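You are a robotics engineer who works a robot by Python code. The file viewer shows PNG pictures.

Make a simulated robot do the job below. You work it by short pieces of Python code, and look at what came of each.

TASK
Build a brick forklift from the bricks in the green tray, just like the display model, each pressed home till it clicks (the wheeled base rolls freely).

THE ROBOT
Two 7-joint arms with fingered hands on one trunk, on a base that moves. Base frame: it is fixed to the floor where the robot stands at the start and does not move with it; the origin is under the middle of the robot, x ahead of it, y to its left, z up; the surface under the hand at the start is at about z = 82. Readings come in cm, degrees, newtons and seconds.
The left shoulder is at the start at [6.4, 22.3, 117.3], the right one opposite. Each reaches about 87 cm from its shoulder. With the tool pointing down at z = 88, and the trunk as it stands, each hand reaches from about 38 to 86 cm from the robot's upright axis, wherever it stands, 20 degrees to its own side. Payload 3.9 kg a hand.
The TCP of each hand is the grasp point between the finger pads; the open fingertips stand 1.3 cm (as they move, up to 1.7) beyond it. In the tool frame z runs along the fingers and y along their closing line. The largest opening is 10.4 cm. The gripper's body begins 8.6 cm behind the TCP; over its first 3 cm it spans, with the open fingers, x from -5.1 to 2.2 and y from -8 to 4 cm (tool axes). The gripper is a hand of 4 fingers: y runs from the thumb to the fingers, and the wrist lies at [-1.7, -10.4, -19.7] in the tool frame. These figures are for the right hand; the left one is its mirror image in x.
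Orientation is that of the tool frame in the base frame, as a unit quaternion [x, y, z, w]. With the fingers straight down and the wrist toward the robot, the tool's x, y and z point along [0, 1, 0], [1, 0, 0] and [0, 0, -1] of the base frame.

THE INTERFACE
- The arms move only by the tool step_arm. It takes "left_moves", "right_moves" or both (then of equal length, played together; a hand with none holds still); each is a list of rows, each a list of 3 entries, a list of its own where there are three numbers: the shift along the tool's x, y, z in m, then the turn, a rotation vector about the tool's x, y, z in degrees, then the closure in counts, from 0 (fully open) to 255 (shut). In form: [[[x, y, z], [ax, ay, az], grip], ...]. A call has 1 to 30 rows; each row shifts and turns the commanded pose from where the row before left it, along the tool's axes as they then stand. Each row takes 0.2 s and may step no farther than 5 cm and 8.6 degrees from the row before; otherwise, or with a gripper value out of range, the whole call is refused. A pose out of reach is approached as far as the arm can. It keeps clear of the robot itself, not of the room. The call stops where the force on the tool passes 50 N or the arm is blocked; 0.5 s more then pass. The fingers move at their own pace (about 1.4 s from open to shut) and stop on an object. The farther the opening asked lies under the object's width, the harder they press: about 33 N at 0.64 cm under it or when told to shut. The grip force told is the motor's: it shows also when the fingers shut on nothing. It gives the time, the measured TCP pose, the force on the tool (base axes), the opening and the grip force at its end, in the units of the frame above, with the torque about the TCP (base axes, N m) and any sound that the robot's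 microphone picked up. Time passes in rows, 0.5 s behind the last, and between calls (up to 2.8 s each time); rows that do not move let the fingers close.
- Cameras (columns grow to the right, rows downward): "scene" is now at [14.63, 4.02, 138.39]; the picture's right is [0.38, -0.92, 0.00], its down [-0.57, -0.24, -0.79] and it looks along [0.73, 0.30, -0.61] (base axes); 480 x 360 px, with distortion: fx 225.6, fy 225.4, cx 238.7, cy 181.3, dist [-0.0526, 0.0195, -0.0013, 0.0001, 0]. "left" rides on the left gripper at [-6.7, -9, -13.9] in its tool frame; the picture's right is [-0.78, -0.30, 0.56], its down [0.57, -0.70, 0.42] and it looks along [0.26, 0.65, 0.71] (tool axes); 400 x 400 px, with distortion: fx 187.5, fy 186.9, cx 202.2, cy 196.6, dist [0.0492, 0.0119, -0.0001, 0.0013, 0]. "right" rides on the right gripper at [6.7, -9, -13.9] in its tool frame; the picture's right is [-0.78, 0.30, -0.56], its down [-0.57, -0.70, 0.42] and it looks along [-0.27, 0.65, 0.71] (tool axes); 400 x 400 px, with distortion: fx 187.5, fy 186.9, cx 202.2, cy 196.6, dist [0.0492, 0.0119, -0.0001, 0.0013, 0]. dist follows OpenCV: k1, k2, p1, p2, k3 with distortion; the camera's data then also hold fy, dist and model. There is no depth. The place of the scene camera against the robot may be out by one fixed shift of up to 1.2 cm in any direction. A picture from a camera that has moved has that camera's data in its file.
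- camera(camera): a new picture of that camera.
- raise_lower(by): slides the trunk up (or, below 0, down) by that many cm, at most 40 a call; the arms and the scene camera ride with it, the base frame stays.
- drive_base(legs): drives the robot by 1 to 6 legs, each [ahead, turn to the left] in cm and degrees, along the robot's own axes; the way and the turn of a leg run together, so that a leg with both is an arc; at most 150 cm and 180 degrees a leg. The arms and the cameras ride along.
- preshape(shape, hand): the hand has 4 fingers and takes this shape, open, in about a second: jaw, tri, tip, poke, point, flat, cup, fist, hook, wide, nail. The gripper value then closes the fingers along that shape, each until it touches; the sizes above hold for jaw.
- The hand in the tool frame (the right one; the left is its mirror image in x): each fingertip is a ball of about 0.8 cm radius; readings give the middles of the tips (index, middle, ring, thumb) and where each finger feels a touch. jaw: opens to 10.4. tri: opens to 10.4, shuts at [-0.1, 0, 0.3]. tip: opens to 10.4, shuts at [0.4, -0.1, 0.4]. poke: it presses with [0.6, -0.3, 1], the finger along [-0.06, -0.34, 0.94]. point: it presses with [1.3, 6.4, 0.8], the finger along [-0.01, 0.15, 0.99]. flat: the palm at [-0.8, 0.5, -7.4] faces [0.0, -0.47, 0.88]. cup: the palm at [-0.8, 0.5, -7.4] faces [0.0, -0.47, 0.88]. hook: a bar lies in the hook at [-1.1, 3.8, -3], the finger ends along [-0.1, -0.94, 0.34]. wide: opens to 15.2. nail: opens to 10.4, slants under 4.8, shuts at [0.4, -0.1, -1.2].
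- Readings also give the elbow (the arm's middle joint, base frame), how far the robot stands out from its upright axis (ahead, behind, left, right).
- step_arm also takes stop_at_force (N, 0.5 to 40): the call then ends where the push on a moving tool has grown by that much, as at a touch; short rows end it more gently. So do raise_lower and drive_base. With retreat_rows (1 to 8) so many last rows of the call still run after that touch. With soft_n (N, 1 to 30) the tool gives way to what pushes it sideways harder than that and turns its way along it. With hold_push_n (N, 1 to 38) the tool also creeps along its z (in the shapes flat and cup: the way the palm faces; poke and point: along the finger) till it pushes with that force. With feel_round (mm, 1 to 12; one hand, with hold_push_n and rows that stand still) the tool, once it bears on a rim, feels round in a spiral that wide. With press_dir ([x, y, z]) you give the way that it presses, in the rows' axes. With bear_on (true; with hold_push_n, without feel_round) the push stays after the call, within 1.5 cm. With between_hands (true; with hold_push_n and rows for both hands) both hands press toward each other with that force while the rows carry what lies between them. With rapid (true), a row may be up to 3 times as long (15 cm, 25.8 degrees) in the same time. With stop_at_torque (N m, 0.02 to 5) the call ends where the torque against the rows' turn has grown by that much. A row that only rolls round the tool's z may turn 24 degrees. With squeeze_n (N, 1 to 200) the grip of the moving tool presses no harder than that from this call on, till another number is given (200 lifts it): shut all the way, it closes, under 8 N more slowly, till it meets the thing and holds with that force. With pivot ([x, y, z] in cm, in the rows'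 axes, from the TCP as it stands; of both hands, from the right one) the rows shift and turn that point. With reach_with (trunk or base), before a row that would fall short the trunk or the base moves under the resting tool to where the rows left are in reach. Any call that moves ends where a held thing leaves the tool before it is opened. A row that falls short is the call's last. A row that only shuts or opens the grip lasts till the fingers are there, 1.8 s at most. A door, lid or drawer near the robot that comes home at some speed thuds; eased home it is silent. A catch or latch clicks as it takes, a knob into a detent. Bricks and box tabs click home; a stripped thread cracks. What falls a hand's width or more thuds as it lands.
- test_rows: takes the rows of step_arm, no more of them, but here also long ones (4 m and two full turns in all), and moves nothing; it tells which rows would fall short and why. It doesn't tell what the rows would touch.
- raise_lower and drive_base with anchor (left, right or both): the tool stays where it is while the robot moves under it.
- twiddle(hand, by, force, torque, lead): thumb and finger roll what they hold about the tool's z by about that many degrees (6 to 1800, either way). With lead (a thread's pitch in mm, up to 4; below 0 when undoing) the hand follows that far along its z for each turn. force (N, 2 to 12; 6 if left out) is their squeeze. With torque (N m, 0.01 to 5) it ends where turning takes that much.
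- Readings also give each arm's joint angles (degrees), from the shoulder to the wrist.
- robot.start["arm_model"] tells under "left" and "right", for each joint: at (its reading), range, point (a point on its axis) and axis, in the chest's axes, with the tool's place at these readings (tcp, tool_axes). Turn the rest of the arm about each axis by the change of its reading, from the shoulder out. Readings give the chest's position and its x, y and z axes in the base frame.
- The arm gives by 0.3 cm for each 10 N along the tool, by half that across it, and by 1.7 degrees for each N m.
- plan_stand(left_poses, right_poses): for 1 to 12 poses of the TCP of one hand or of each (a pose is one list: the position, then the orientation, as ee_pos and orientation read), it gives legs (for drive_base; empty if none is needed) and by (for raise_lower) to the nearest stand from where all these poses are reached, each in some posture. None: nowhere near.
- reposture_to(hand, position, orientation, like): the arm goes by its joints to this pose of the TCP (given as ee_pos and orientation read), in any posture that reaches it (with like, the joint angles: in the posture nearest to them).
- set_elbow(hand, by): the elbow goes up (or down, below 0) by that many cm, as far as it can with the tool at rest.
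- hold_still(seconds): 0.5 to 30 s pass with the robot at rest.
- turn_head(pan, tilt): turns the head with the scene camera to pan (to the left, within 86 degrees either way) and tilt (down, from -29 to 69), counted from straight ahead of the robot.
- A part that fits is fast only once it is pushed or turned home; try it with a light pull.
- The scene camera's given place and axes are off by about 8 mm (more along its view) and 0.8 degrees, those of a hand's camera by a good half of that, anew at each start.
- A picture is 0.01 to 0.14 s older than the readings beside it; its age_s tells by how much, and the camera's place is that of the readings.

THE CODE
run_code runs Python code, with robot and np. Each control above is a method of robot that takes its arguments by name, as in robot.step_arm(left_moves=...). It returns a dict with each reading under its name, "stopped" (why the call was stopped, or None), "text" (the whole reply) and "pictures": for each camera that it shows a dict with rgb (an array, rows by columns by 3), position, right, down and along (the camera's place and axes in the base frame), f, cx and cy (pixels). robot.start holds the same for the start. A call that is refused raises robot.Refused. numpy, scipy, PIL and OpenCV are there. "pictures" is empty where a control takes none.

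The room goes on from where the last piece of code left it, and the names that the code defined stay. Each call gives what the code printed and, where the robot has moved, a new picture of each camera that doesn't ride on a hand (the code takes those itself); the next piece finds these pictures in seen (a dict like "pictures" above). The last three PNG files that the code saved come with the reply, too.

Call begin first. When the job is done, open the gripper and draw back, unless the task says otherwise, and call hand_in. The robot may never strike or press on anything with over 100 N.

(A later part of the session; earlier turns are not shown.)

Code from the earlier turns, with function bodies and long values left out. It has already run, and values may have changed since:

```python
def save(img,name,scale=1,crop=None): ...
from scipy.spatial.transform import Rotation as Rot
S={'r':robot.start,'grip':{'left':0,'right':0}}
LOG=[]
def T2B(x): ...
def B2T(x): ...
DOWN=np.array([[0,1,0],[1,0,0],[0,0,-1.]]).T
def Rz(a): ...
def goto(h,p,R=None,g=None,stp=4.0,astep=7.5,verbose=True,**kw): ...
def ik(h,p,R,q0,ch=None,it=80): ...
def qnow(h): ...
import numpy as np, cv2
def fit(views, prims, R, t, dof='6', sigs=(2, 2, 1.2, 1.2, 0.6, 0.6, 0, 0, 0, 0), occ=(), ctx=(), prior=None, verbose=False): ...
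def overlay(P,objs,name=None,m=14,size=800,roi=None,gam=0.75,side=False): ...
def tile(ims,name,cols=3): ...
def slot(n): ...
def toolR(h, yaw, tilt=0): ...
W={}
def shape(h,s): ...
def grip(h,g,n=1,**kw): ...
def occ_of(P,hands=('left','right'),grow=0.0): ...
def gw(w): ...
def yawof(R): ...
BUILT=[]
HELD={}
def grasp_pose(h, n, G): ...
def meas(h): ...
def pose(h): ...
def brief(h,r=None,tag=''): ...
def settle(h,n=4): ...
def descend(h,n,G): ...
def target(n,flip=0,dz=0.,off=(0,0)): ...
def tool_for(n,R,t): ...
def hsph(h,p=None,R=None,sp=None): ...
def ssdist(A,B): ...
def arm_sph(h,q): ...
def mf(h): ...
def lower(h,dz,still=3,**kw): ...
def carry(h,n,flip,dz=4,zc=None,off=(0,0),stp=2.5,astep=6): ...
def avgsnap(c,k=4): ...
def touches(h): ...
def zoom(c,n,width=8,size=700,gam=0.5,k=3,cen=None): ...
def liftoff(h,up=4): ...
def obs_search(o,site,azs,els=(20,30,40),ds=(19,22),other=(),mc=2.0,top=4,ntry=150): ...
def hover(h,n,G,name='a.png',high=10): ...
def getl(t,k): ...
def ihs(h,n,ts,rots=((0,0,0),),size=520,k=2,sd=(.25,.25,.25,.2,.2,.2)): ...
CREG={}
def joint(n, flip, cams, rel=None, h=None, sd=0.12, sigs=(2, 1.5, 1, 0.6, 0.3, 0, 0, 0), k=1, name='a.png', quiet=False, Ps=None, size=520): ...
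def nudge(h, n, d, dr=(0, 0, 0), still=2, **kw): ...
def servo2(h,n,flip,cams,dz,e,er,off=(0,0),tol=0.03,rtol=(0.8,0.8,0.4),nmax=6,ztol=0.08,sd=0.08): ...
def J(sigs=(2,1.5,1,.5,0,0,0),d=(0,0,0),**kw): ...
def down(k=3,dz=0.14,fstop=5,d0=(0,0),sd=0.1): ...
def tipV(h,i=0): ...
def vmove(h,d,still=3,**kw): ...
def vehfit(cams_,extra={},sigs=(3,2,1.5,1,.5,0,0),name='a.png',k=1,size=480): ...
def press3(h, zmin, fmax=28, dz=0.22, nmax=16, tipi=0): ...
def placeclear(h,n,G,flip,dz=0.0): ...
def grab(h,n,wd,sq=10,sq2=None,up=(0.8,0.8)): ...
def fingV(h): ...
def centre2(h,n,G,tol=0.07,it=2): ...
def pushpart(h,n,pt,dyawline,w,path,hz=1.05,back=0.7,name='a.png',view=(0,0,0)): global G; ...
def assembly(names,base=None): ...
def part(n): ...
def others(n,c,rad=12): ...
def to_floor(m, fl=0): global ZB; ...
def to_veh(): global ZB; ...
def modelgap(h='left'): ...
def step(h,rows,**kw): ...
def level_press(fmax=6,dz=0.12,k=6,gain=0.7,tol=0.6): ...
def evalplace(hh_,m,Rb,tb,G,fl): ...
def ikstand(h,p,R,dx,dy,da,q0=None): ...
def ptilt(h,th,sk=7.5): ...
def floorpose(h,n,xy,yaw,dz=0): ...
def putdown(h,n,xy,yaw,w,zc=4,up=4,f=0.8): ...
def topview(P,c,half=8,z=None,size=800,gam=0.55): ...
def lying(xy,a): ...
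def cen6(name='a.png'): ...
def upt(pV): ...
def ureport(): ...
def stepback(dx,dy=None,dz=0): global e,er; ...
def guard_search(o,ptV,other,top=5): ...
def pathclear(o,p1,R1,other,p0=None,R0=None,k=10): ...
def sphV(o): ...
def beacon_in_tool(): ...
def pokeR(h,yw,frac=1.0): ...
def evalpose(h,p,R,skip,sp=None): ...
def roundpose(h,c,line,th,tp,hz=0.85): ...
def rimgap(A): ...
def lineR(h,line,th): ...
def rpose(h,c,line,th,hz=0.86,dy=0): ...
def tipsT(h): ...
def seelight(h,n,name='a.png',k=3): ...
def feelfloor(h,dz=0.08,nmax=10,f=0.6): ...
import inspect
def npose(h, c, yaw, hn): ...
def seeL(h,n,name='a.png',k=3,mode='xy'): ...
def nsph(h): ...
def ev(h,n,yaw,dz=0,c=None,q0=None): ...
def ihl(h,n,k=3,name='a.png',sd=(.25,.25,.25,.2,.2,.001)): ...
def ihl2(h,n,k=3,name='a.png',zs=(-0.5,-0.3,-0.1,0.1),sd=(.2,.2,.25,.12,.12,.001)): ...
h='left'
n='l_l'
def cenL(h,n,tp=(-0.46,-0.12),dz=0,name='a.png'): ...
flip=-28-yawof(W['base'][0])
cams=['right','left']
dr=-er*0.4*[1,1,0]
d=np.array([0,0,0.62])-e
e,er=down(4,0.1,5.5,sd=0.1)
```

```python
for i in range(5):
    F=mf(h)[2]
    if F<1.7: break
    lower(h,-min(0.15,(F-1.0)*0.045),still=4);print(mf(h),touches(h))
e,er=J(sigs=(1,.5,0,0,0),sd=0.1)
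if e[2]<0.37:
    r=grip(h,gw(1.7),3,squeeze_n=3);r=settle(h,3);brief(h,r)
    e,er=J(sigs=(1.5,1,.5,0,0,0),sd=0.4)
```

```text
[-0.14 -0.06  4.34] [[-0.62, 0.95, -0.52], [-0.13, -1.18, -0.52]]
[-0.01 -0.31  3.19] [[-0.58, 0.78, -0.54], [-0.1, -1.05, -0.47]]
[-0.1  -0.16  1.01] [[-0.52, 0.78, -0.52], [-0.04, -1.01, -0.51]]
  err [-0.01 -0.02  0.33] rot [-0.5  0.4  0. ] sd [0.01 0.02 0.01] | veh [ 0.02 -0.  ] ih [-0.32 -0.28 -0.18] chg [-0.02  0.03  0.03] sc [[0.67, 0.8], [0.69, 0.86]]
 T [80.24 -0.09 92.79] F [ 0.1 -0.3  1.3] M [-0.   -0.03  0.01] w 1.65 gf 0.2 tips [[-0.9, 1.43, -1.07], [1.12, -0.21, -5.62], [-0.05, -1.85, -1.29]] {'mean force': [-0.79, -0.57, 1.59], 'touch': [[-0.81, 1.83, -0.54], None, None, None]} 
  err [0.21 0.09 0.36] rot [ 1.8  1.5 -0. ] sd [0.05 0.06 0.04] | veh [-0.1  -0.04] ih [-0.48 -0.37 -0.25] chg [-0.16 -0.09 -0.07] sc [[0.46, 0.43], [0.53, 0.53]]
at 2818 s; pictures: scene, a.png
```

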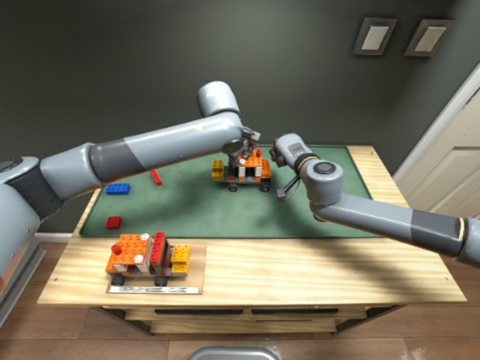

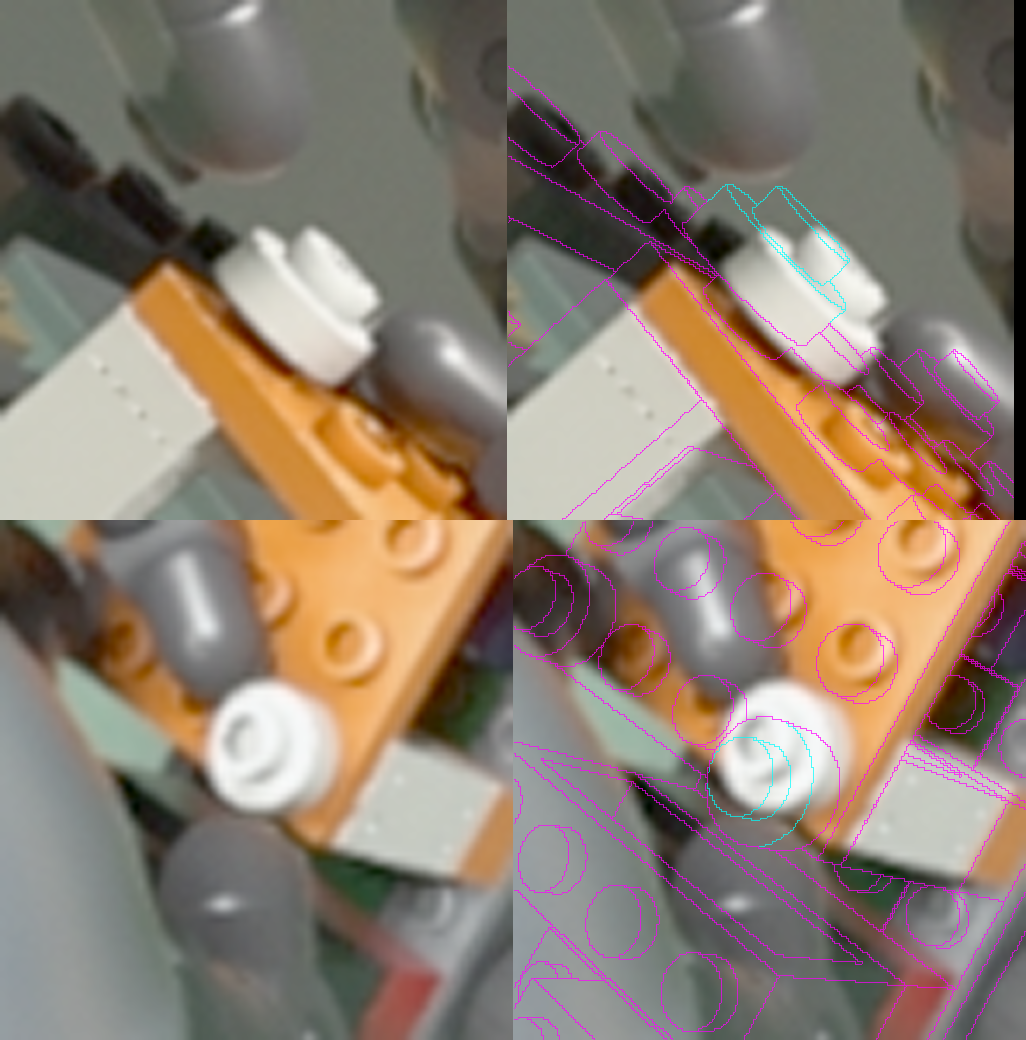

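```python
HELD.pop(n,None)
vmove(h,[-0.05,-0.05,0.2],still=4);print(touches(h),mf(h))
vmove(h,[-0.12,-0.12,0.25],still=4);print(touches(h),mf(h))
vmove(h,[-0.05,-0.05,0.9],still=4);print(touches(h),mf(h))
Rb,tb=W['base'];W['base']=(Rb,tb+Rb@[-0.55,0,0])
vehfit(cams,extra={n:0.32},name='b.png')
tile([zoom('right',n,width=6,size=520,cen=target(n)[1]+[0,0,1.2]),zoom('left',n,width=6,size=520,cen=target(n)[1]+[0,0,1.2])],'a.png',2)
```

```text
[] [-0.09 -0.15  0.45]
[] [ 0.22 -0.08  0.03]
[] [0.09 0.13 0.01]
  veh right [82.19 -3.53 85.68] yaw 91.0 [0.65]
  veh left [82.28 -3.64 85.68] yaw 91.2 [0.7]
at 2822 s; pictures: scene, b.png, a.png
```

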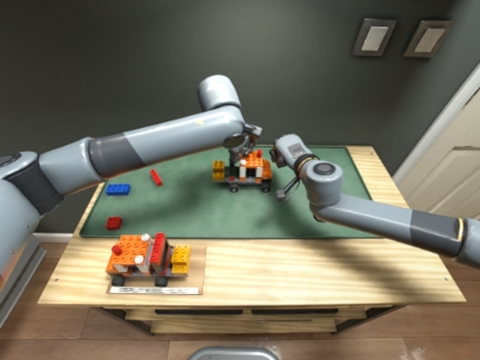

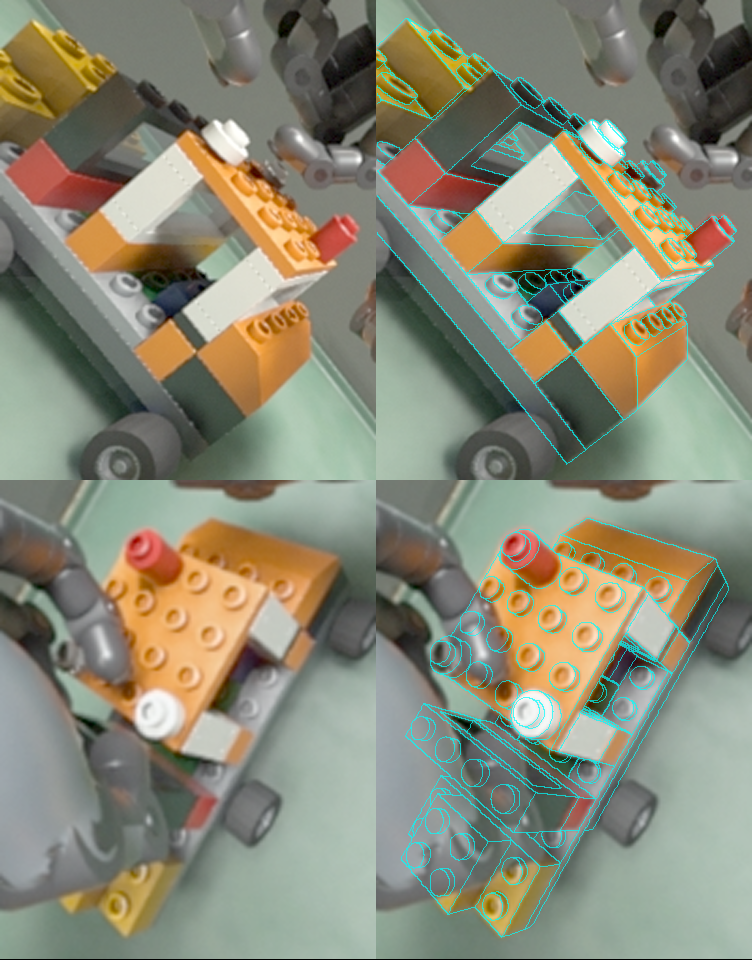

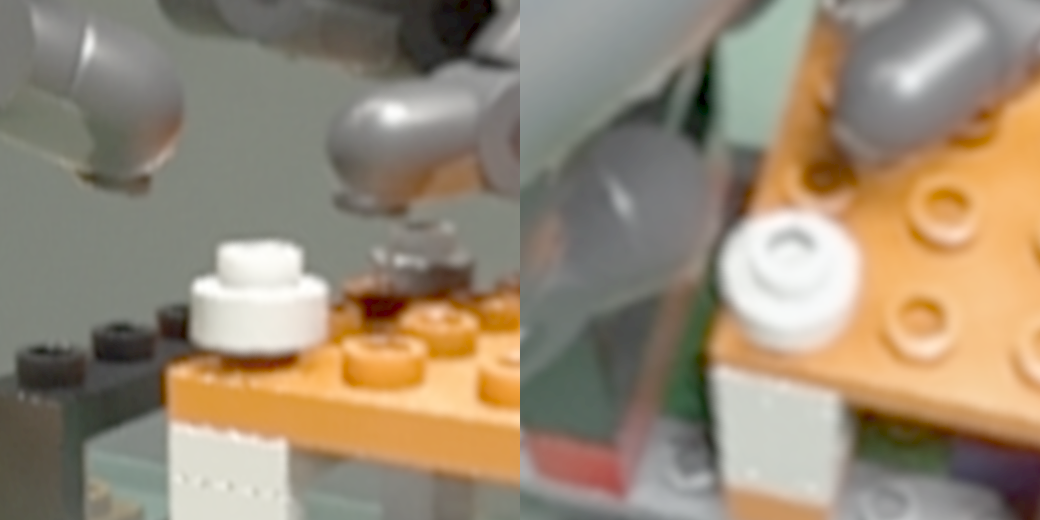

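```python
lower(h,-0.6,still=2)
r=grip(h,255,squeeze_n=5);settle(h,4);brief(h)
vehfit(['left'],extra={n:0.32},name=None);Rb,tb=W['base']
R=toolR(h,-28);ft=np.array(S['r'][h+'_fingertips']);c=np.array([-0.66,-0.24,-1.28])
p=tb+Rb@(slot(n)+[0,0,1.3+0.9+0.45])-R@c
print(B2T(p),B2T(pose(h)[0]),np.degrees(Rot.from_matrix(R@pose(h)[1].T).magnitude()),ssdist(np.r_[hsph(h,p,R)],hsph('right')))
goto(h,p,R,stop_at_force=2,astep=3);settle(h,3)
vehfit(['left'],extra={n:0.32},name=None);Rb,tb=W['base'];pm,Rm=meas(h);print(Rb.T@(pm+Rm@c-tb)-slot(n),tipV(h,0),tipV(h,3),S['r'][h+'_fingertips'])
vehfit(['right'],extra={n:0.32},name=None)
tile([zoom('right',n,width=6,size=520,cen=target(n)[1]+[0,0,1.2]),zoom('left',n,width=6,size=520,cen=target(n)[1]+[0,0,1.2])],'a.png',2)
```

```text
T [80.63 -0.52 94.73] F [-0.6 -0.5 -0.8] M [-0.   -0.03 -0.03] w 0.0 gf 4.6 tips [[-0.7, 0.32, -1.24], [1.12, -0.24, -5.54], [-0.02, -0.71, -1.31]] {'mean force': [0.2, 0.24, -0.03]} 
  veh left [82.28 -3.56 85.68] yaw 91.2 [0.71]
[80.35 -0.74 94.09] [80.52 -0.53 94.77] 7.92459795104282 4.839531665164409
left at T [80.35 -0.68 94.1 ] err 0.06 0.1 F [-0.3, 1.1, 0.2] w 0.0
  veh left [82.43 -3.54 85.68] yaw 91.2 [0.68]
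[0.19 0.16 2.67] [2.28 2.09 9.67] [3.38 2.66 9.74] [[-0.7, 0.32, -1.24], [1.17, -0.32, -5.66], [3.01, -0.51, -6.3], [-0.02, -0.71, -1.31]]
  veh right [82.19 -3.54 85.68] yaw 91.0 [0.65]
at 2826 s; pictures: scene, a.png
```

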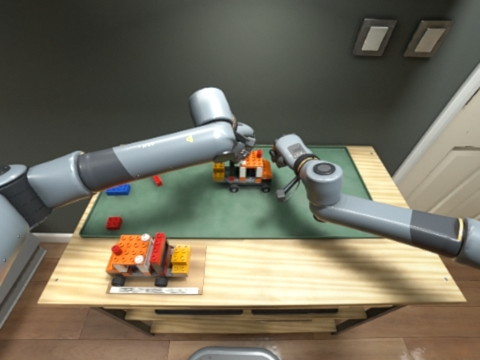

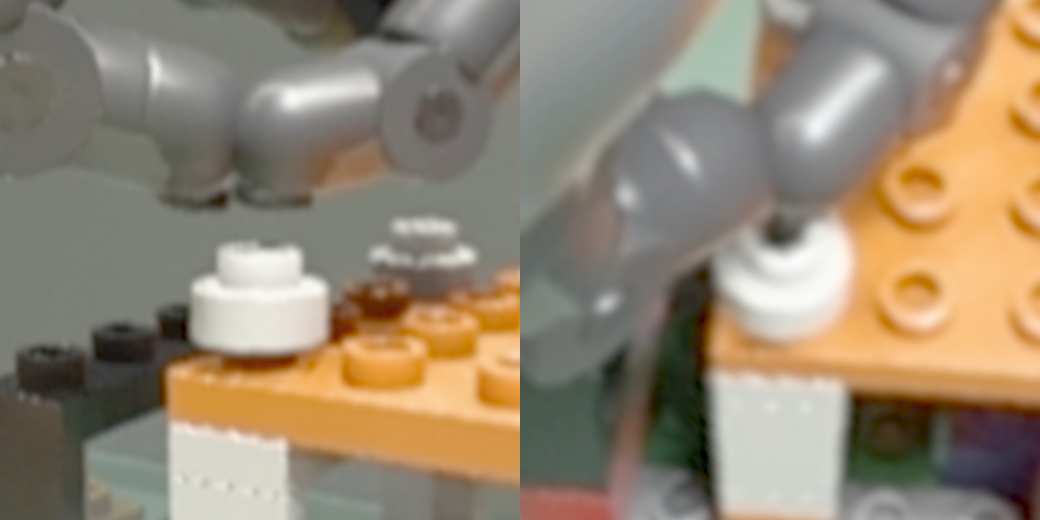

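```python
vmove(h,[-0.21,-0.17,-0.2],still=4)
vehfit(['left'],extra={n:0.32},name=None);Rb,tb=W['base'];pm,Rm=meas(h);print(Rb.T@(pm+Rm@c-tb)-slot(n),tipV(h,0),tipV(h,3),mf(h))
vehfit(['right'],extra={n:0.32},name=None)
tile([zoom('right',n,width=6,size=520,cen=target(n)[1]+[0,0,1.2]),zoom('left',n,width=6,size=520,cen=target(n)[1]+[0,0,1.2])],'a.png',2)
```

```text
veh left [82.29 -3.55 85.68] yaw 91.3 [0.69]
[-0.04 -0.11  2.57] [2.05 1.82 9.57] [3.15 2.39 9.64] [-0.21 -0.01 -0.03]
  veh right [82.19 -3.53 85.68] yaw 91.0 [0.65]
at 2827 s; pictures: scene, a.png
```

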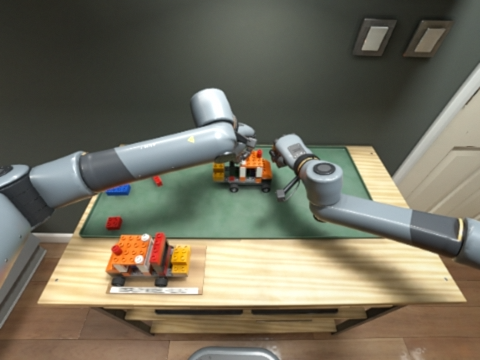

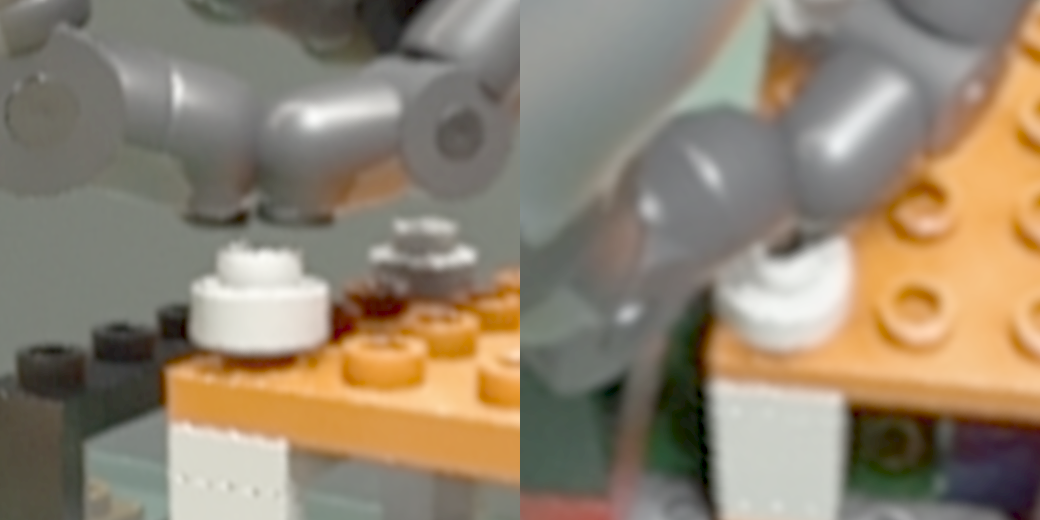

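```python
vmove(h,[-0.03,0.05,-0.15],still=3)
out=press3(h,8.55,fmax=2.5,dz=0.1,nmax=8)
tile([zoom('right',n,width=6,size=520,cen=target(n)[1]+[0,0,1.2]),zoom('left',n,width=6,size=520,cen=target(n)[1]+[0,0,1.2])],'a.png',2)
```

```text
F [0.2 0.1 0.5] tipV [1.8  1.71 9.22] w 0.0 touch [] [] 
  F [-0.   0.4  1.8] tipV [1.77 1.71 9.19] w 0.0 touch [] [] 
  F [-0.6  0.4  2.3] tipV [1.77 1.72 9.17] w 0.0 touch [] [] 
  F [-0.3 -0.6  3.5] tipV [1.86 1.8  9.08] w 0.0 touch [] []
at 2831 s; pictures: scene, a.png
```

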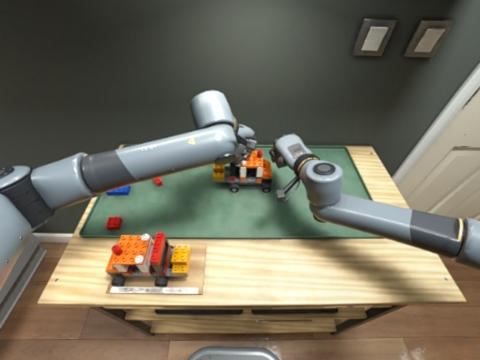

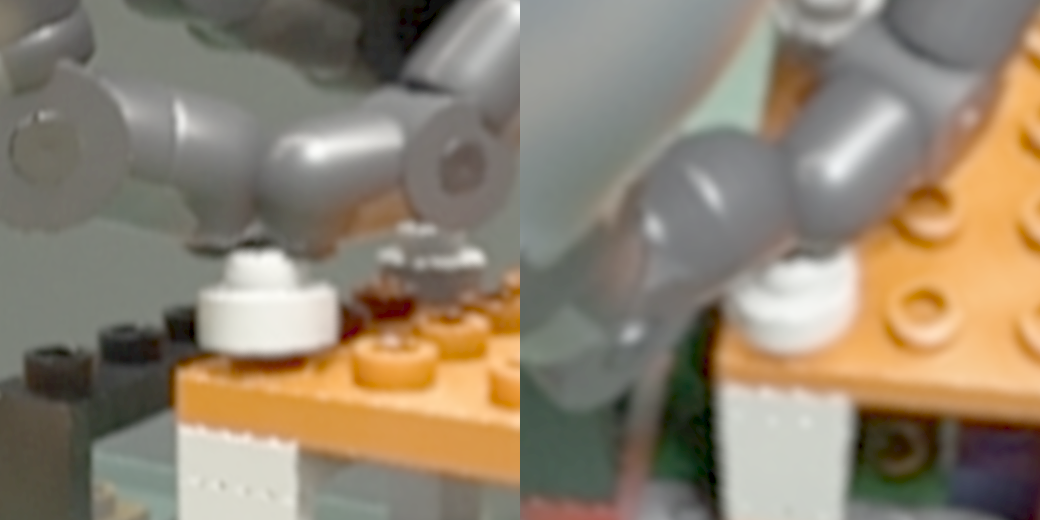

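```python
out=press3(h,8.55,fmax=8,dz=0.1,nmax=8)
tile([zoom('right',n,width=6,size=520,cen=target(n)[1]+[0,0,1.2]),zoom('left',n,width=6,size=520,cen=target(n)[1]+[0,0,1.2])],'a.png',2)
```

```text
F [ 0.  -0.3  3.8] tipV [2.02 1.79 9.  ] w 0.0 touch [] [] 
  F [-0.3 -0.2  3.3] tipV [1.99 1.78 8.99] w 0.0 touch [] [] 
  F [-0.2 -0.1  4.9] tipV [1.91 1.62 8.9 ] w 0.0 touch [] [] 
  EXTRA {'heard': 'click'}
  F [-0.   1.   5.6] tipV [1.88 1.79 8.75] w 0.0 touch [] ['heard: click']
at 2834 s; pictures: scene, a.png
```

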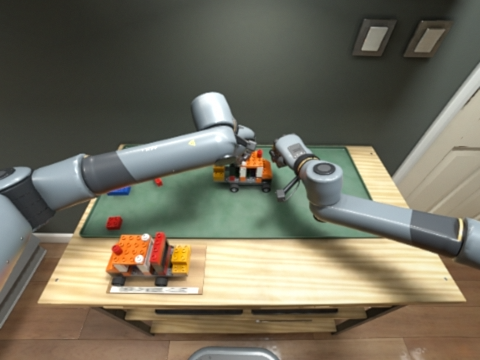

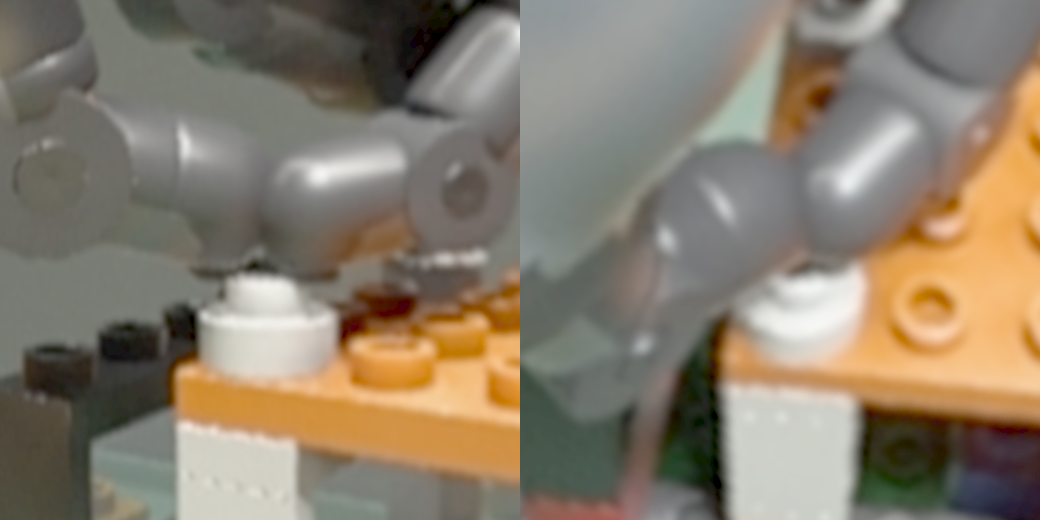

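```python
liftoff(h,5);BUILT.append(n);W[n]=(np.eye(3),np.zeros(3))
print([getl(t,'heard') for t in LOG[-45:] if getl(t,'heard')])
vehfit(cams,name='b.png')
save(zoom('right',n,width=11,size=700,cen=target(n)[1]+W['base'][0]@[-1.5,-2,0.2]),'a.png')
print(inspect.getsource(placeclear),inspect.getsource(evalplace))
```

```text
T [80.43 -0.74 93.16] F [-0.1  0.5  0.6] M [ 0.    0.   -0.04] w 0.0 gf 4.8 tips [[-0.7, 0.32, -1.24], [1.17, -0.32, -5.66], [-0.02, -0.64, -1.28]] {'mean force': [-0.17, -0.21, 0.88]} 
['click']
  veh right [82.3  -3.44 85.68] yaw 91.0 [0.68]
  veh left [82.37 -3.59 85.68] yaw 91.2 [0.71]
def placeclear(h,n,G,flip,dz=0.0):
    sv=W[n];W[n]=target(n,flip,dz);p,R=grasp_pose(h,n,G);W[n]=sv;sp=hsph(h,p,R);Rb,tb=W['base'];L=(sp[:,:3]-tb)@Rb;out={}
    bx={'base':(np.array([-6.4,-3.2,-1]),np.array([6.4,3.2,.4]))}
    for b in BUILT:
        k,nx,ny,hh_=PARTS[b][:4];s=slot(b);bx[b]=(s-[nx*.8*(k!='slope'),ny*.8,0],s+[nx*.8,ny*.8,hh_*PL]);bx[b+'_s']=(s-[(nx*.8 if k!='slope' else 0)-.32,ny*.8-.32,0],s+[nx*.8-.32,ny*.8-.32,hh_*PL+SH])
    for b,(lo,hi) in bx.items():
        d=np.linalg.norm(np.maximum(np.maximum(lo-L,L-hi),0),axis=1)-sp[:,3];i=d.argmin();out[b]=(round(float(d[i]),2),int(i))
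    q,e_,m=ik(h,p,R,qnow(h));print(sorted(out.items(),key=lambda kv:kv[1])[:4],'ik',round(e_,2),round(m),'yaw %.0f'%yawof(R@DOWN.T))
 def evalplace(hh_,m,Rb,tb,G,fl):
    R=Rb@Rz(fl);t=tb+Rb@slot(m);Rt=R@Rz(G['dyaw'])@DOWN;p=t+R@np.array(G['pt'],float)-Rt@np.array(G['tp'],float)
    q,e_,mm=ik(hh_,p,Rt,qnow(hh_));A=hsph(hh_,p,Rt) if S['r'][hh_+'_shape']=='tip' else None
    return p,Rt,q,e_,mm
at 2841 s; pictures: scene, b.png, a.png
```

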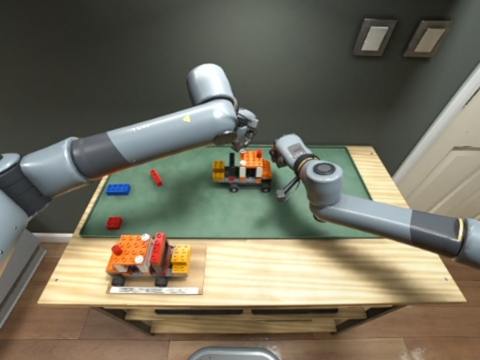

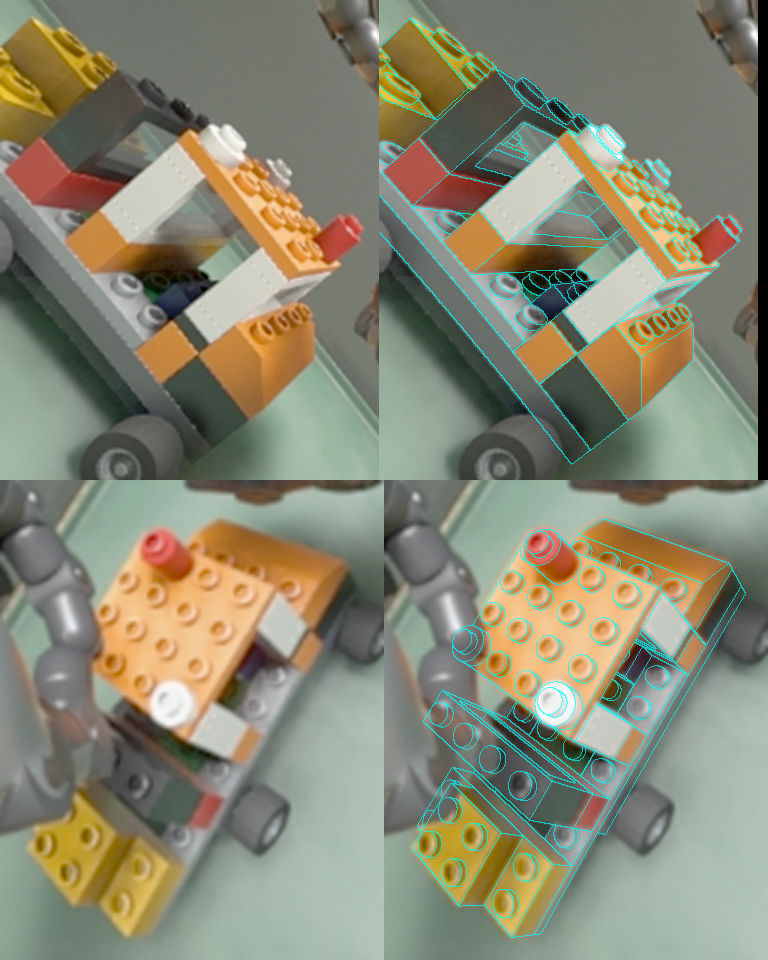

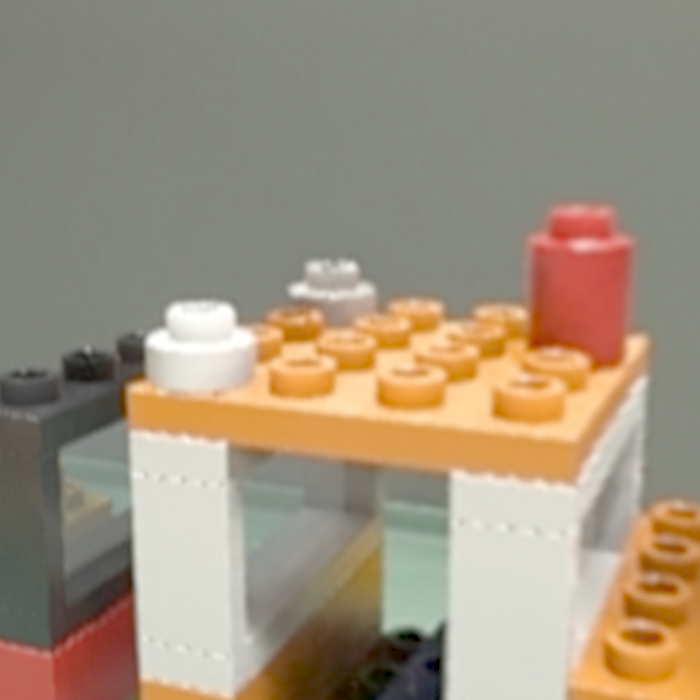

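```python
h='left';n='r14b'
goto(h,T2B([81,12,101]),toolR(h,-10));goto(h,T2B([82,26,96]),toolR(h,0))
shape(h,'tip');grip(h,gw(8.2),squeeze_n=12)
G=dict(dyaw=-82.5,pt=(0,0,1.08),tp=(-0.5,-0.1,0.36),w=8.2,hov=3.2)
P=avgsnap(h,3);R2,t2,inf=fit([P],part(n),*W[n],'xyyaw',sigs=(4,3,2,1.5,1,.5,0,0),occ=occ_of(P));print(B2T(t2),yawof(R2),inf['sc']);W[n]=(R2,t2)
overlay(P,[(part(n),R2,t2)],'a.png',m=30,size=500,side=True,gam=0.6)
for fl in (0,180):
    sv=W[n];W[n]=(sv[0]@Rz(fl),sv[1]);p,R=grasp_pose(h,n,G);W[n]=sv;print(fl,yawof(R@DOWN.T),evalpose(h,p,R,n),ik(h,p,R,qnow(h))[0].round())
placeclear(h,n,G,0)
```

```text
left at T [ 81.03  12.   100.88] err 0.13 0.1 F [0.4, -1.4, -0.4] w 0.0
left at T [81.94 26.04 96.02] err 0.07 0.1 F [-0.1, -0.5, -0.8] w 0.0
[82.32 26.5  82.5 ] 125.10522382387539 [0.73]
0 42.60522382387537 (0.0, 29, (4.45, 'blue24'), 3.5, 0.0) [ 41.  56. -57. 102.  28. -86.  97.]
180 -137.39477617612462 (0.3, 7, (6.11, 'wall'), 6.5, 0.0) [  72.   25.  -47.   18.   91. -108. -131.]
[('kwin', (1.09, 0)), ('kwin_s', (1.26, 0)), ('l_l', (1.97, 44)), ('roof', (2.02, 44))] ik 0.0 31 yaw 9
at 2846 s; pictures: scene, a.png
```

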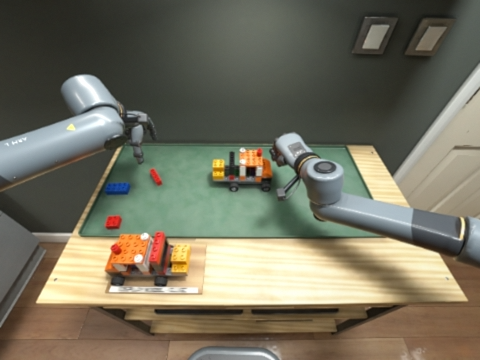

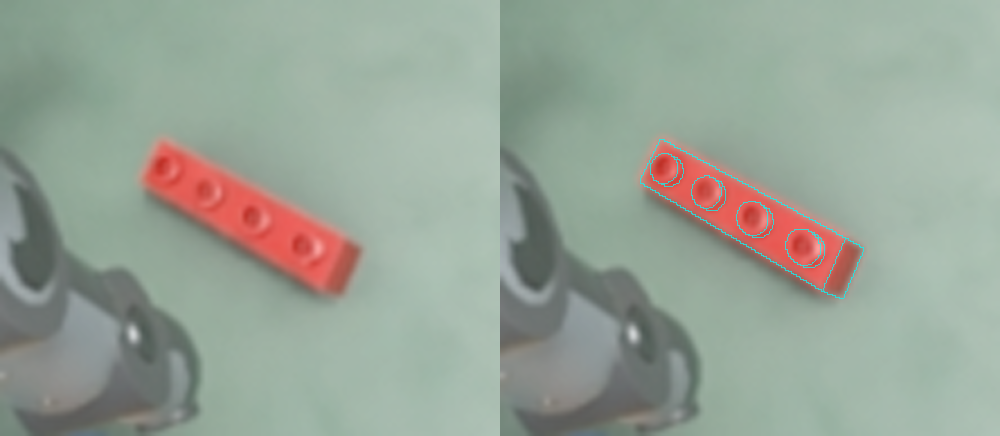

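```python
p,R=grasp_pose(h,n,G);goto(h,np.r_[p[:2],94],R,astep=5);print(modelgap(h),B2T(S['r']['left_elbow']),qnow(h))
hover(h,n,G);print(modelgap(h),B2T(S['r']['left_elbow']),qnow(h))
```

```text
left at T [82.07 26.96 93.99] err 0.03 0.2 F [-0.2, 0.0, 0.4] w 8.44
10.873439352037444 [ 46.8   43.72 110.33] [ 48.6  61.1 -52.5 108.8  37.6 -94.   94.6]
hover [82.06 26.94 83.94] yaw 43 [ 41.  56. -58. 102.  28. -85.  98.] 0.0 30 other arm 21.9 forearm (np.float64(3.736864642799988), 'model')
refit r14b [82.3  26.47 82.5 ] yaw 125.3 moved [-0.02 -0.03  0.  ] 0.2 [0.75]
  clearance at grasp (np.float64(0.0), 'floor') excl. floor (4.45, 'blue24') x range low 77.3 87.5 y 22.5 30.6
6.088883849913204 [ 45.79  43.09 107.71] [ 43.6  57.9 -56.  104.8  31.4 -87.8  97. ]
at 2854 s; pictures: scene, a.png
```

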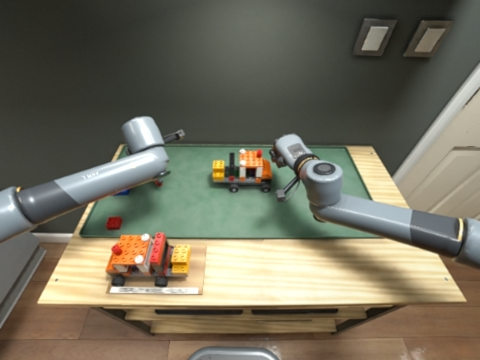

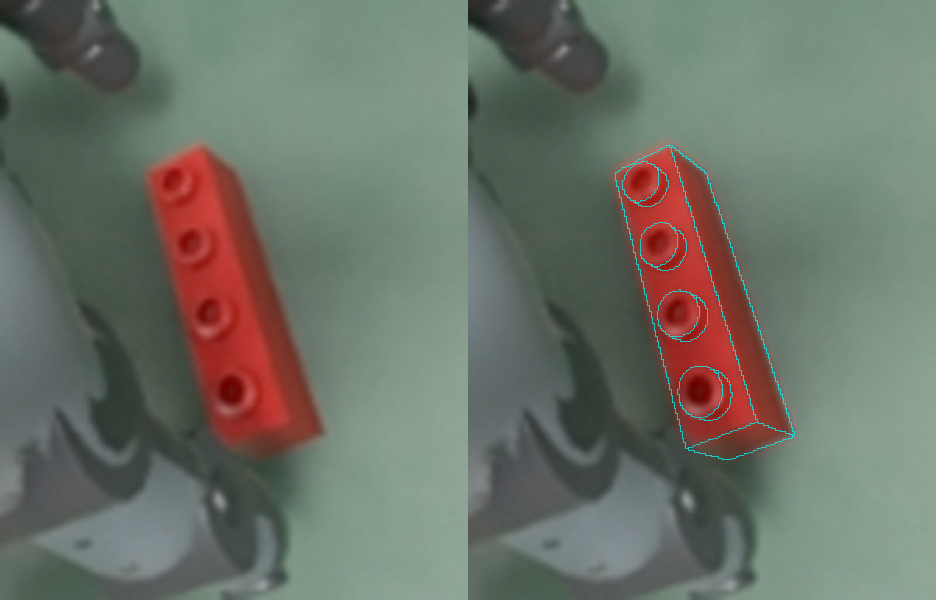

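```python
descend(h,n,G);centre2(h,n,G);print(touches(h),mf(h),modelgap(h))
ok=grab(h,n,6.4,12,11)
if ok: save(ihs(h,n,[HELD[n][2],HELD[n][2]+[0,0,0.15]]),'a.png')
```

```text
T [82.06 26.86 84.05] F [-0.8  0.5 -0.5] M [ 0.05 -0.02  0.  ] w 8.44 gf 0.1 tips [[-1.08, 4.81, 0.59], [1.06, -0.32, -4.56], [0.0, -4.97, 0.31]] {'mean force': [-0.1, -0.16, -0.25]} 
in tool [-0.45 -0.12  0.48] want (-0.5, -0.1, 0.36) dyaw 0.3 [0.71]
  off [0.1  0.05 0.25] z 82.38 dyaw 0.4 [0.73]
  off [0.09 0.03 0.23] z 82.39 dyaw 0.4 [0.72]
  off [-0.05  0.03  0.21] z 82.36 dyaw 0.3 [0.74]
[] [0.01 0.01 0.03] 4.015406455920303
  shut T [82.03 27.   84.03] F [-0.  -0.4 -0.6] M [0.01 0.04 0.  ] w 5.96 gf 12.2 tips [[-0.94, 3.49, 0.41], [1.04, -0.29, -5.18], [0.05, -3.8, 0.23]] {'touch': [[-0.84, 3.09, 0.36], None, None, [0.04, -3.2, 0.29]]} 
  lift T [82.03 27.11 85.64] F [-0.6 -0.6 -0.2] M [-0.02  0.01  0.02] w 5.97 gf 11.8 tips [[-1.01, 3.61, 0.44], [1.11, -0.29, -5.74], [-0.03, -3.79, 0.24]] {'touch': [[-0.85, 3.1, 0.41], None, None, [-0.03, -3.24, 0.31]]} 
  held T [82.04 27.08 85.59] F [-0.3  0.2  0.2] M [-0.01 -0.02  0.01] w 6.03 gf 11.4 tips [[-1.01, 3.61, 0.44], [1.11, -0.23, -5.83], [-0.03, -3.79, 0.24]] {'mean force': [-0.09, 0.07, -0.17], 'touch': [[-0.83, 3.06, 0.36], None, None, [-0.12, -3.24, 0.3]]} 
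  ih 0.76 [-0.5  -0.11  1.64] [-0.8  1.5  1.2] z 83.95
  ih 0.76 [-0.5  -0.08  1.67] [-1.   1.4  1.3] z 83.92
at 2862 s; pictures: scene, a.png
```

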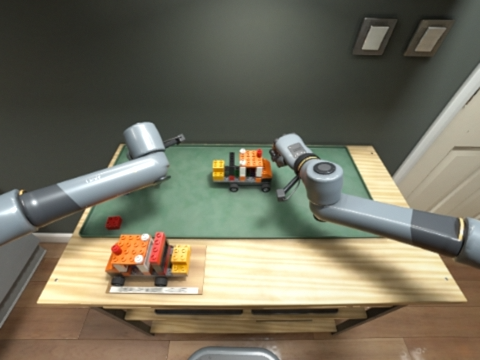

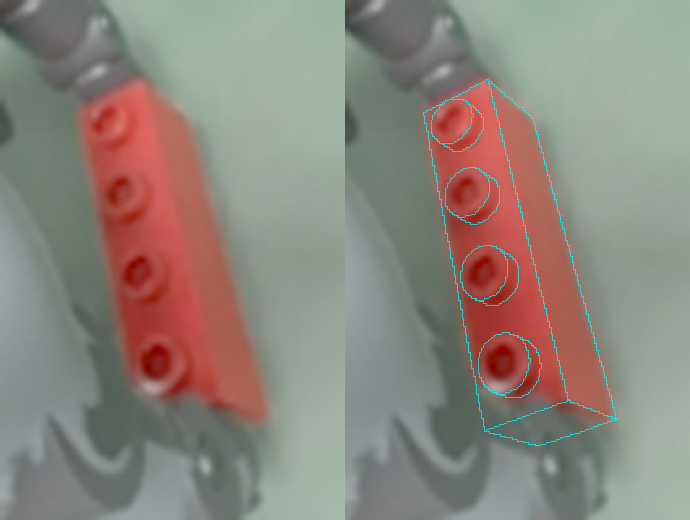

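```python
flip=0
oth=[]
for dz in (0,3):
    p,R=tool_for(n,*target(n,flip,dz));oth.append(np.r_[hsph(h,p,R),arm_sph(h,ik(h,p,R,qnow(h))[0])]);print(ssdist(oth[-1],np.r_[hsph('right'),arm_sph('right',qnow('right'))]))
site=target(n)[1]+[0,0,0.5]
O=obs_search('right',site,(-140,-150,-160),(10,16,22),ds=(18,20,22),other=oth,mc=1.8,top=4,ntry=250)
```

```text
5.817841410923847
7.785405789085516
[ 83.1 -12.7  92.8] (-140, 10, 22, 0.5, -0.45) hand 5.7 obj 2.7 [ 30.  62. -56. 111. -25. -32.  78.] 33
[ 80.3 -12.6  92.2] (-150, 10, 22, 0.5, -0.45) hand 5.0 obj 2.7 [ 27.  59. -57. 117. -25. -49.  79.] 27
[ 80.4 -12.6  93.3] (-150, 16, 22, 0.5, -0.45) hand 3.9 obj 2.9 [ 34.  62. -61. 120. -12. -53.  72.] 24
[81.1 -8.5 94.9] (-160, 10, 20, 0.6, 0) hand 2.7 obj 2.3 [ 16.  42. -47. 108. -57. -42. 102.] 36
at 2862 s; pictures: none, as the robot has not moved
```

```python
carry(h,n,flip,dz=3.0,zc=98,stp=2.0,astep=5)
cams=['right','left'];vehfit(cams,name='b.png')
e,er=joint(n,flip,cams,h=h,sd=0.3,name='a.png');brief(h)
```

```text
carry to [82.24  2.72 96.7 ] yaw 10 [ 72.  44. -71. 105.  46. -84.  88.] 0.0 31
  to other arm 7.8
 T [82.04  2.66 96.63] F [-0.3 -1.  -0.2] M [-0.01 -0.01 -0.02] w 6.0 gf 11.2 tips [[-1.01, 3.61, 0.44], [1.11, -0.23, -5.83], [0.1, -3.76, 0.3]] {'mean force': [0.01, 0.25, 0.02], 'touch': [[-0.89, 3.12, 0.35], None, None, [-0.05, -3.21, 0.26]]} 
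  veh right [82.3  -3.44 85.68] yaw 91.0 [0.68]
  veh left [82.34 -3.64 85.68] yaw 91.2 [0.75]
  err [-0.    0.18  3.04] rot [ 0.2  0.8 -1. ] sd [0.01 0.01 0.01] | veh [-0.02  0.05] ih [-0.56 -0.16  1.54] chg [-0.05 -0.05 -0.1 ] sc [[0.69, 0.81], [0.76, 0.76]]
 T [82.04  2.66 96.63] F [-0.3 -1.  -0.2] M [-0.01 -0.01 -0.02] w 6.0 gf 11.2 tips [[-1.01, 3.61, 0.44], [1.11, -0.23, -5.83], [0.1, -3.76, 0.3]] {'mean force': [0.01, 0.25, 0.02], 'touch': [[-0.89, 3.12, 0.35], None, None, [-0.05, -3.21, 0.26]]}
at 2869 s; pictures: scene, b.png, a.png
```

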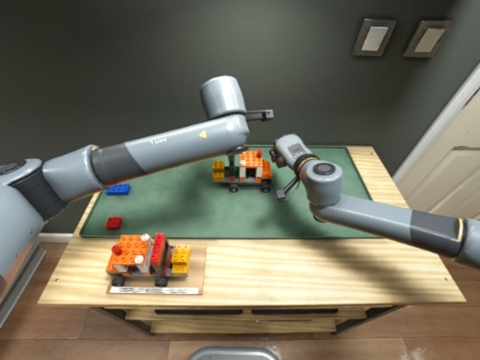

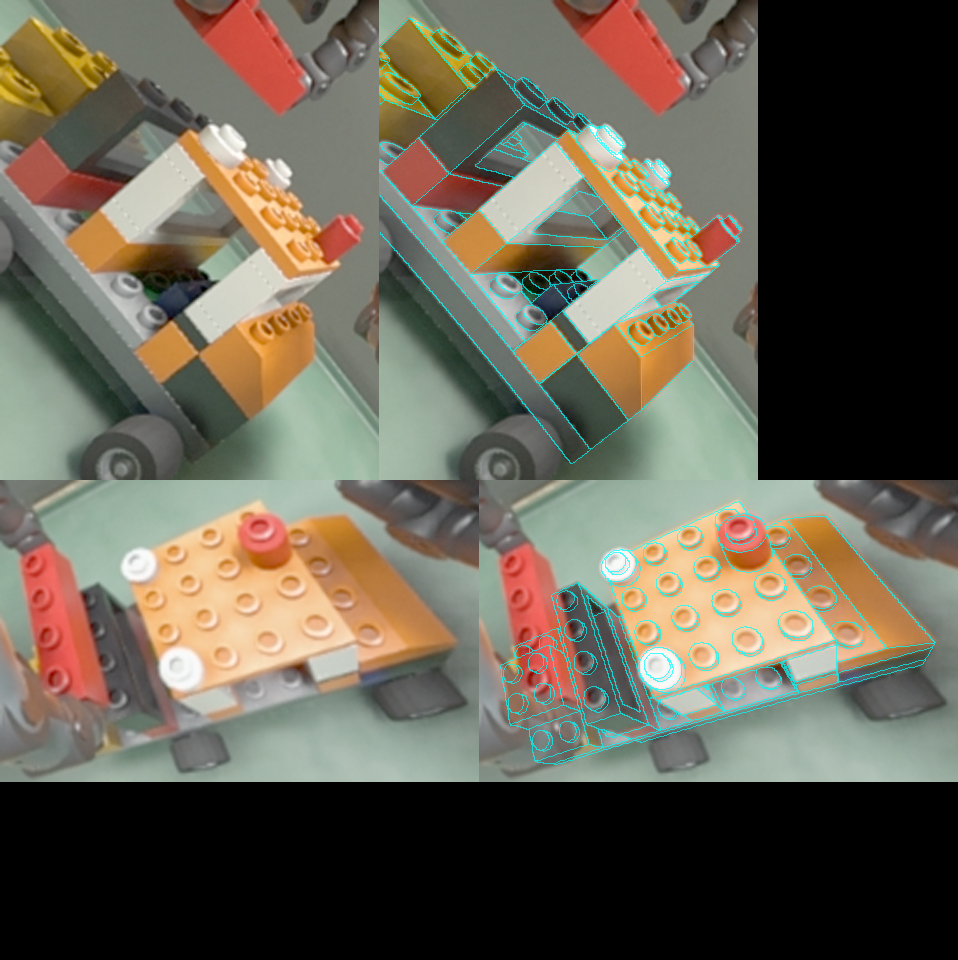

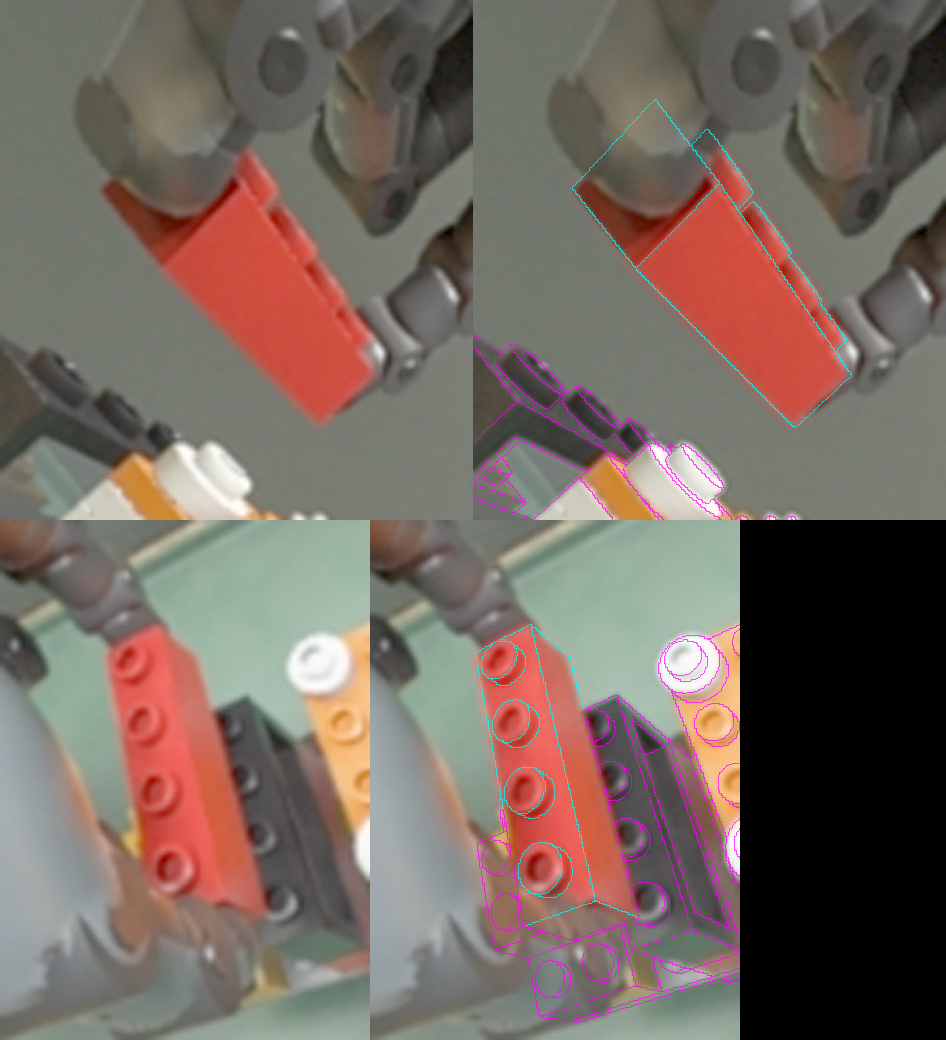

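```python
e,er=servo2(h,n,flip,cams,1.1,e,er,nmax=3,tol=0.05)
e,er=servo2(h,n,flip,cams,0.58,e,er,nmax=6);brief(h)
if np.abs(e[:2]).max()<0.05 and abs(er[2])<0.6: e,er=down(4,0.11,1.2);brief(h)
```

```text
err [ 0.01 -0.07  1.22] rot [ 0.4 -0.3  0.5] sd [0.01 0.01 0.01] | veh [ 0.01 -0.  ] ih [-0.57 -0.15  1.57] chg [-0.02  0.02  0.03] sc [[0.69, 0.77], [0.76, 0.75]]
  err [ 0.02 -0.09  1.12] rot [ 0.3 -0.1  0.5] sd [0.01 0.01 0.01] | veh [-0.  0.] ih [-0.58 -0.14  1.57] chg [-0.01  0.01 -0.  ] sc [[0.69, 0.79], [0.75, 0.75]]
  err [0.   0.   1.09] rot [0.4 0.2 0.1] sd [0.01 0.01 0.01] | veh [-0.   -0.01] ih [-0.59 -0.14  1.56] chg [-0.01 -0.01 -0.  ] sc [[0.69, 0.78], [0.75, 0.75]]
  err [ 0.01 -0.02  0.66] rot [ 0.1 -0.1  0.1] sd [0.01 0.01 0.01] | veh [ 0. -0.] ih [-0.58 -0.13  1.56] chg [0.01 0.01 0.  ] sc [[0.69, 0.75], [0.75, 0.74]]
  err [0.01 0.05 0.55] rot [-0.1 -0.2 -0. ] sd [0.01 0.01 0.01] | veh [0. 0.] ih [-0.58 -0.13  1.55] chg [-0.    0.   -0.01] sc [[0.69, 0.74], [0.76, 0.73]]
  err [0.02 0.05 0.55] rot [-0.  -0.3 -0. ] sd [0.01 0.01 0.01] | veh [-0. -0.] ih [-0.58 -0.13  1.55] chg [ 0. -0.  0.] sc [[0.69, 0.74], [0.75, 0.74]]
  err [ 0.02 -0.06  0.63] rot [ 0.1 -0.5  0.1] sd [0.01 0.01 0.01] | veh [ 0. -0.] ih [-0.56 -0.14  1.56] chg [ 0.01 -0.    0.01] sc [[0.69, 0.75], [0.75, 0.74]]
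  err [ 0.01 -0.01  0.58] rot [ 0.  -0.5  0.1] sd [0.01 0.01 0.01] | veh [-0.    0.01] ih [-0.57 -0.13  1.56] chg [-0.    0.01 -0.  ] sc [[0.69, 0.75], [0.75, 0.74]]
 T [82.24  2.58 94.21] F [-0.5 -0.7  0. ] M [-0.01 -0.04  0.03] w 6.0 gf 10.6 tips [[-1.01, 3.61, 0.44], [1.11, -0.23, -5.83], [0.04, -3.84, 0.33]] {'mean force': [0.27, -0.42, 0.04], 'touch': [[-0.83, 3.09, 0.37], None, None, [-0.14, -3.16, 0.29]]} 
 F [-0.2  0.1  0.1] w 6.0 touch z [0.4, 0.35]   err [ 0.03 -0.03  0.46] rot [-0.1 -1.2  0. ] sd [0.01 0.01 0.01] | veh [ 0. -0.] ih [-0.54 -0.12  1.56] chg [ 0.02  0.01 -0.  ] sc [[0.69, 0.74], [0.75, 0.73]]
 F [-0.   0.1  0.5] w 5.98 touch z [0.34, 0.26]   err [ 0.03 -0.03  0.39] rot [-0.1 -2.  -0.1] sd [0.01 0.01 0.01] | veh [ 0.02 -0.  ] ih [-0.51 -0.13  1.53] chg [ 0.03 -0.01 -0.02] sc [[0.69, 0.74], [0.75, 0.72]]
 F [-0.1  0.   1.7] w 5.97 touch z [0.38, 0.32]   err [ 0.03 -0.02  0.39] rot [-0.  -1.4  0. ] sd [0.01 0.01 0.01] | veh [-0.03 -0.  ] ih [-0.52 -0.14  1.52] chg [-0.01 -0.01 -0.02] sc [[0.69, 0.74], [0.75, 0.73]]
 T [82.21  2.67 94.05] F [-0.4  0.5  2.2] M [-0.   -0.04  0.02] w 5.97 gf 11.4 tips [[-1.01, 3.61, 0.44], [1.11, -0.23, -5.83], [0.04, -3.84, 0.33]] {'mean force': [0.01, -0.11, 1.73], 'touch': [[-0.92, 3.03, 0.38], None, None, [-0.1, -3.16, 0.32]]}
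at 2880 s; pictures: scene, a.png
```

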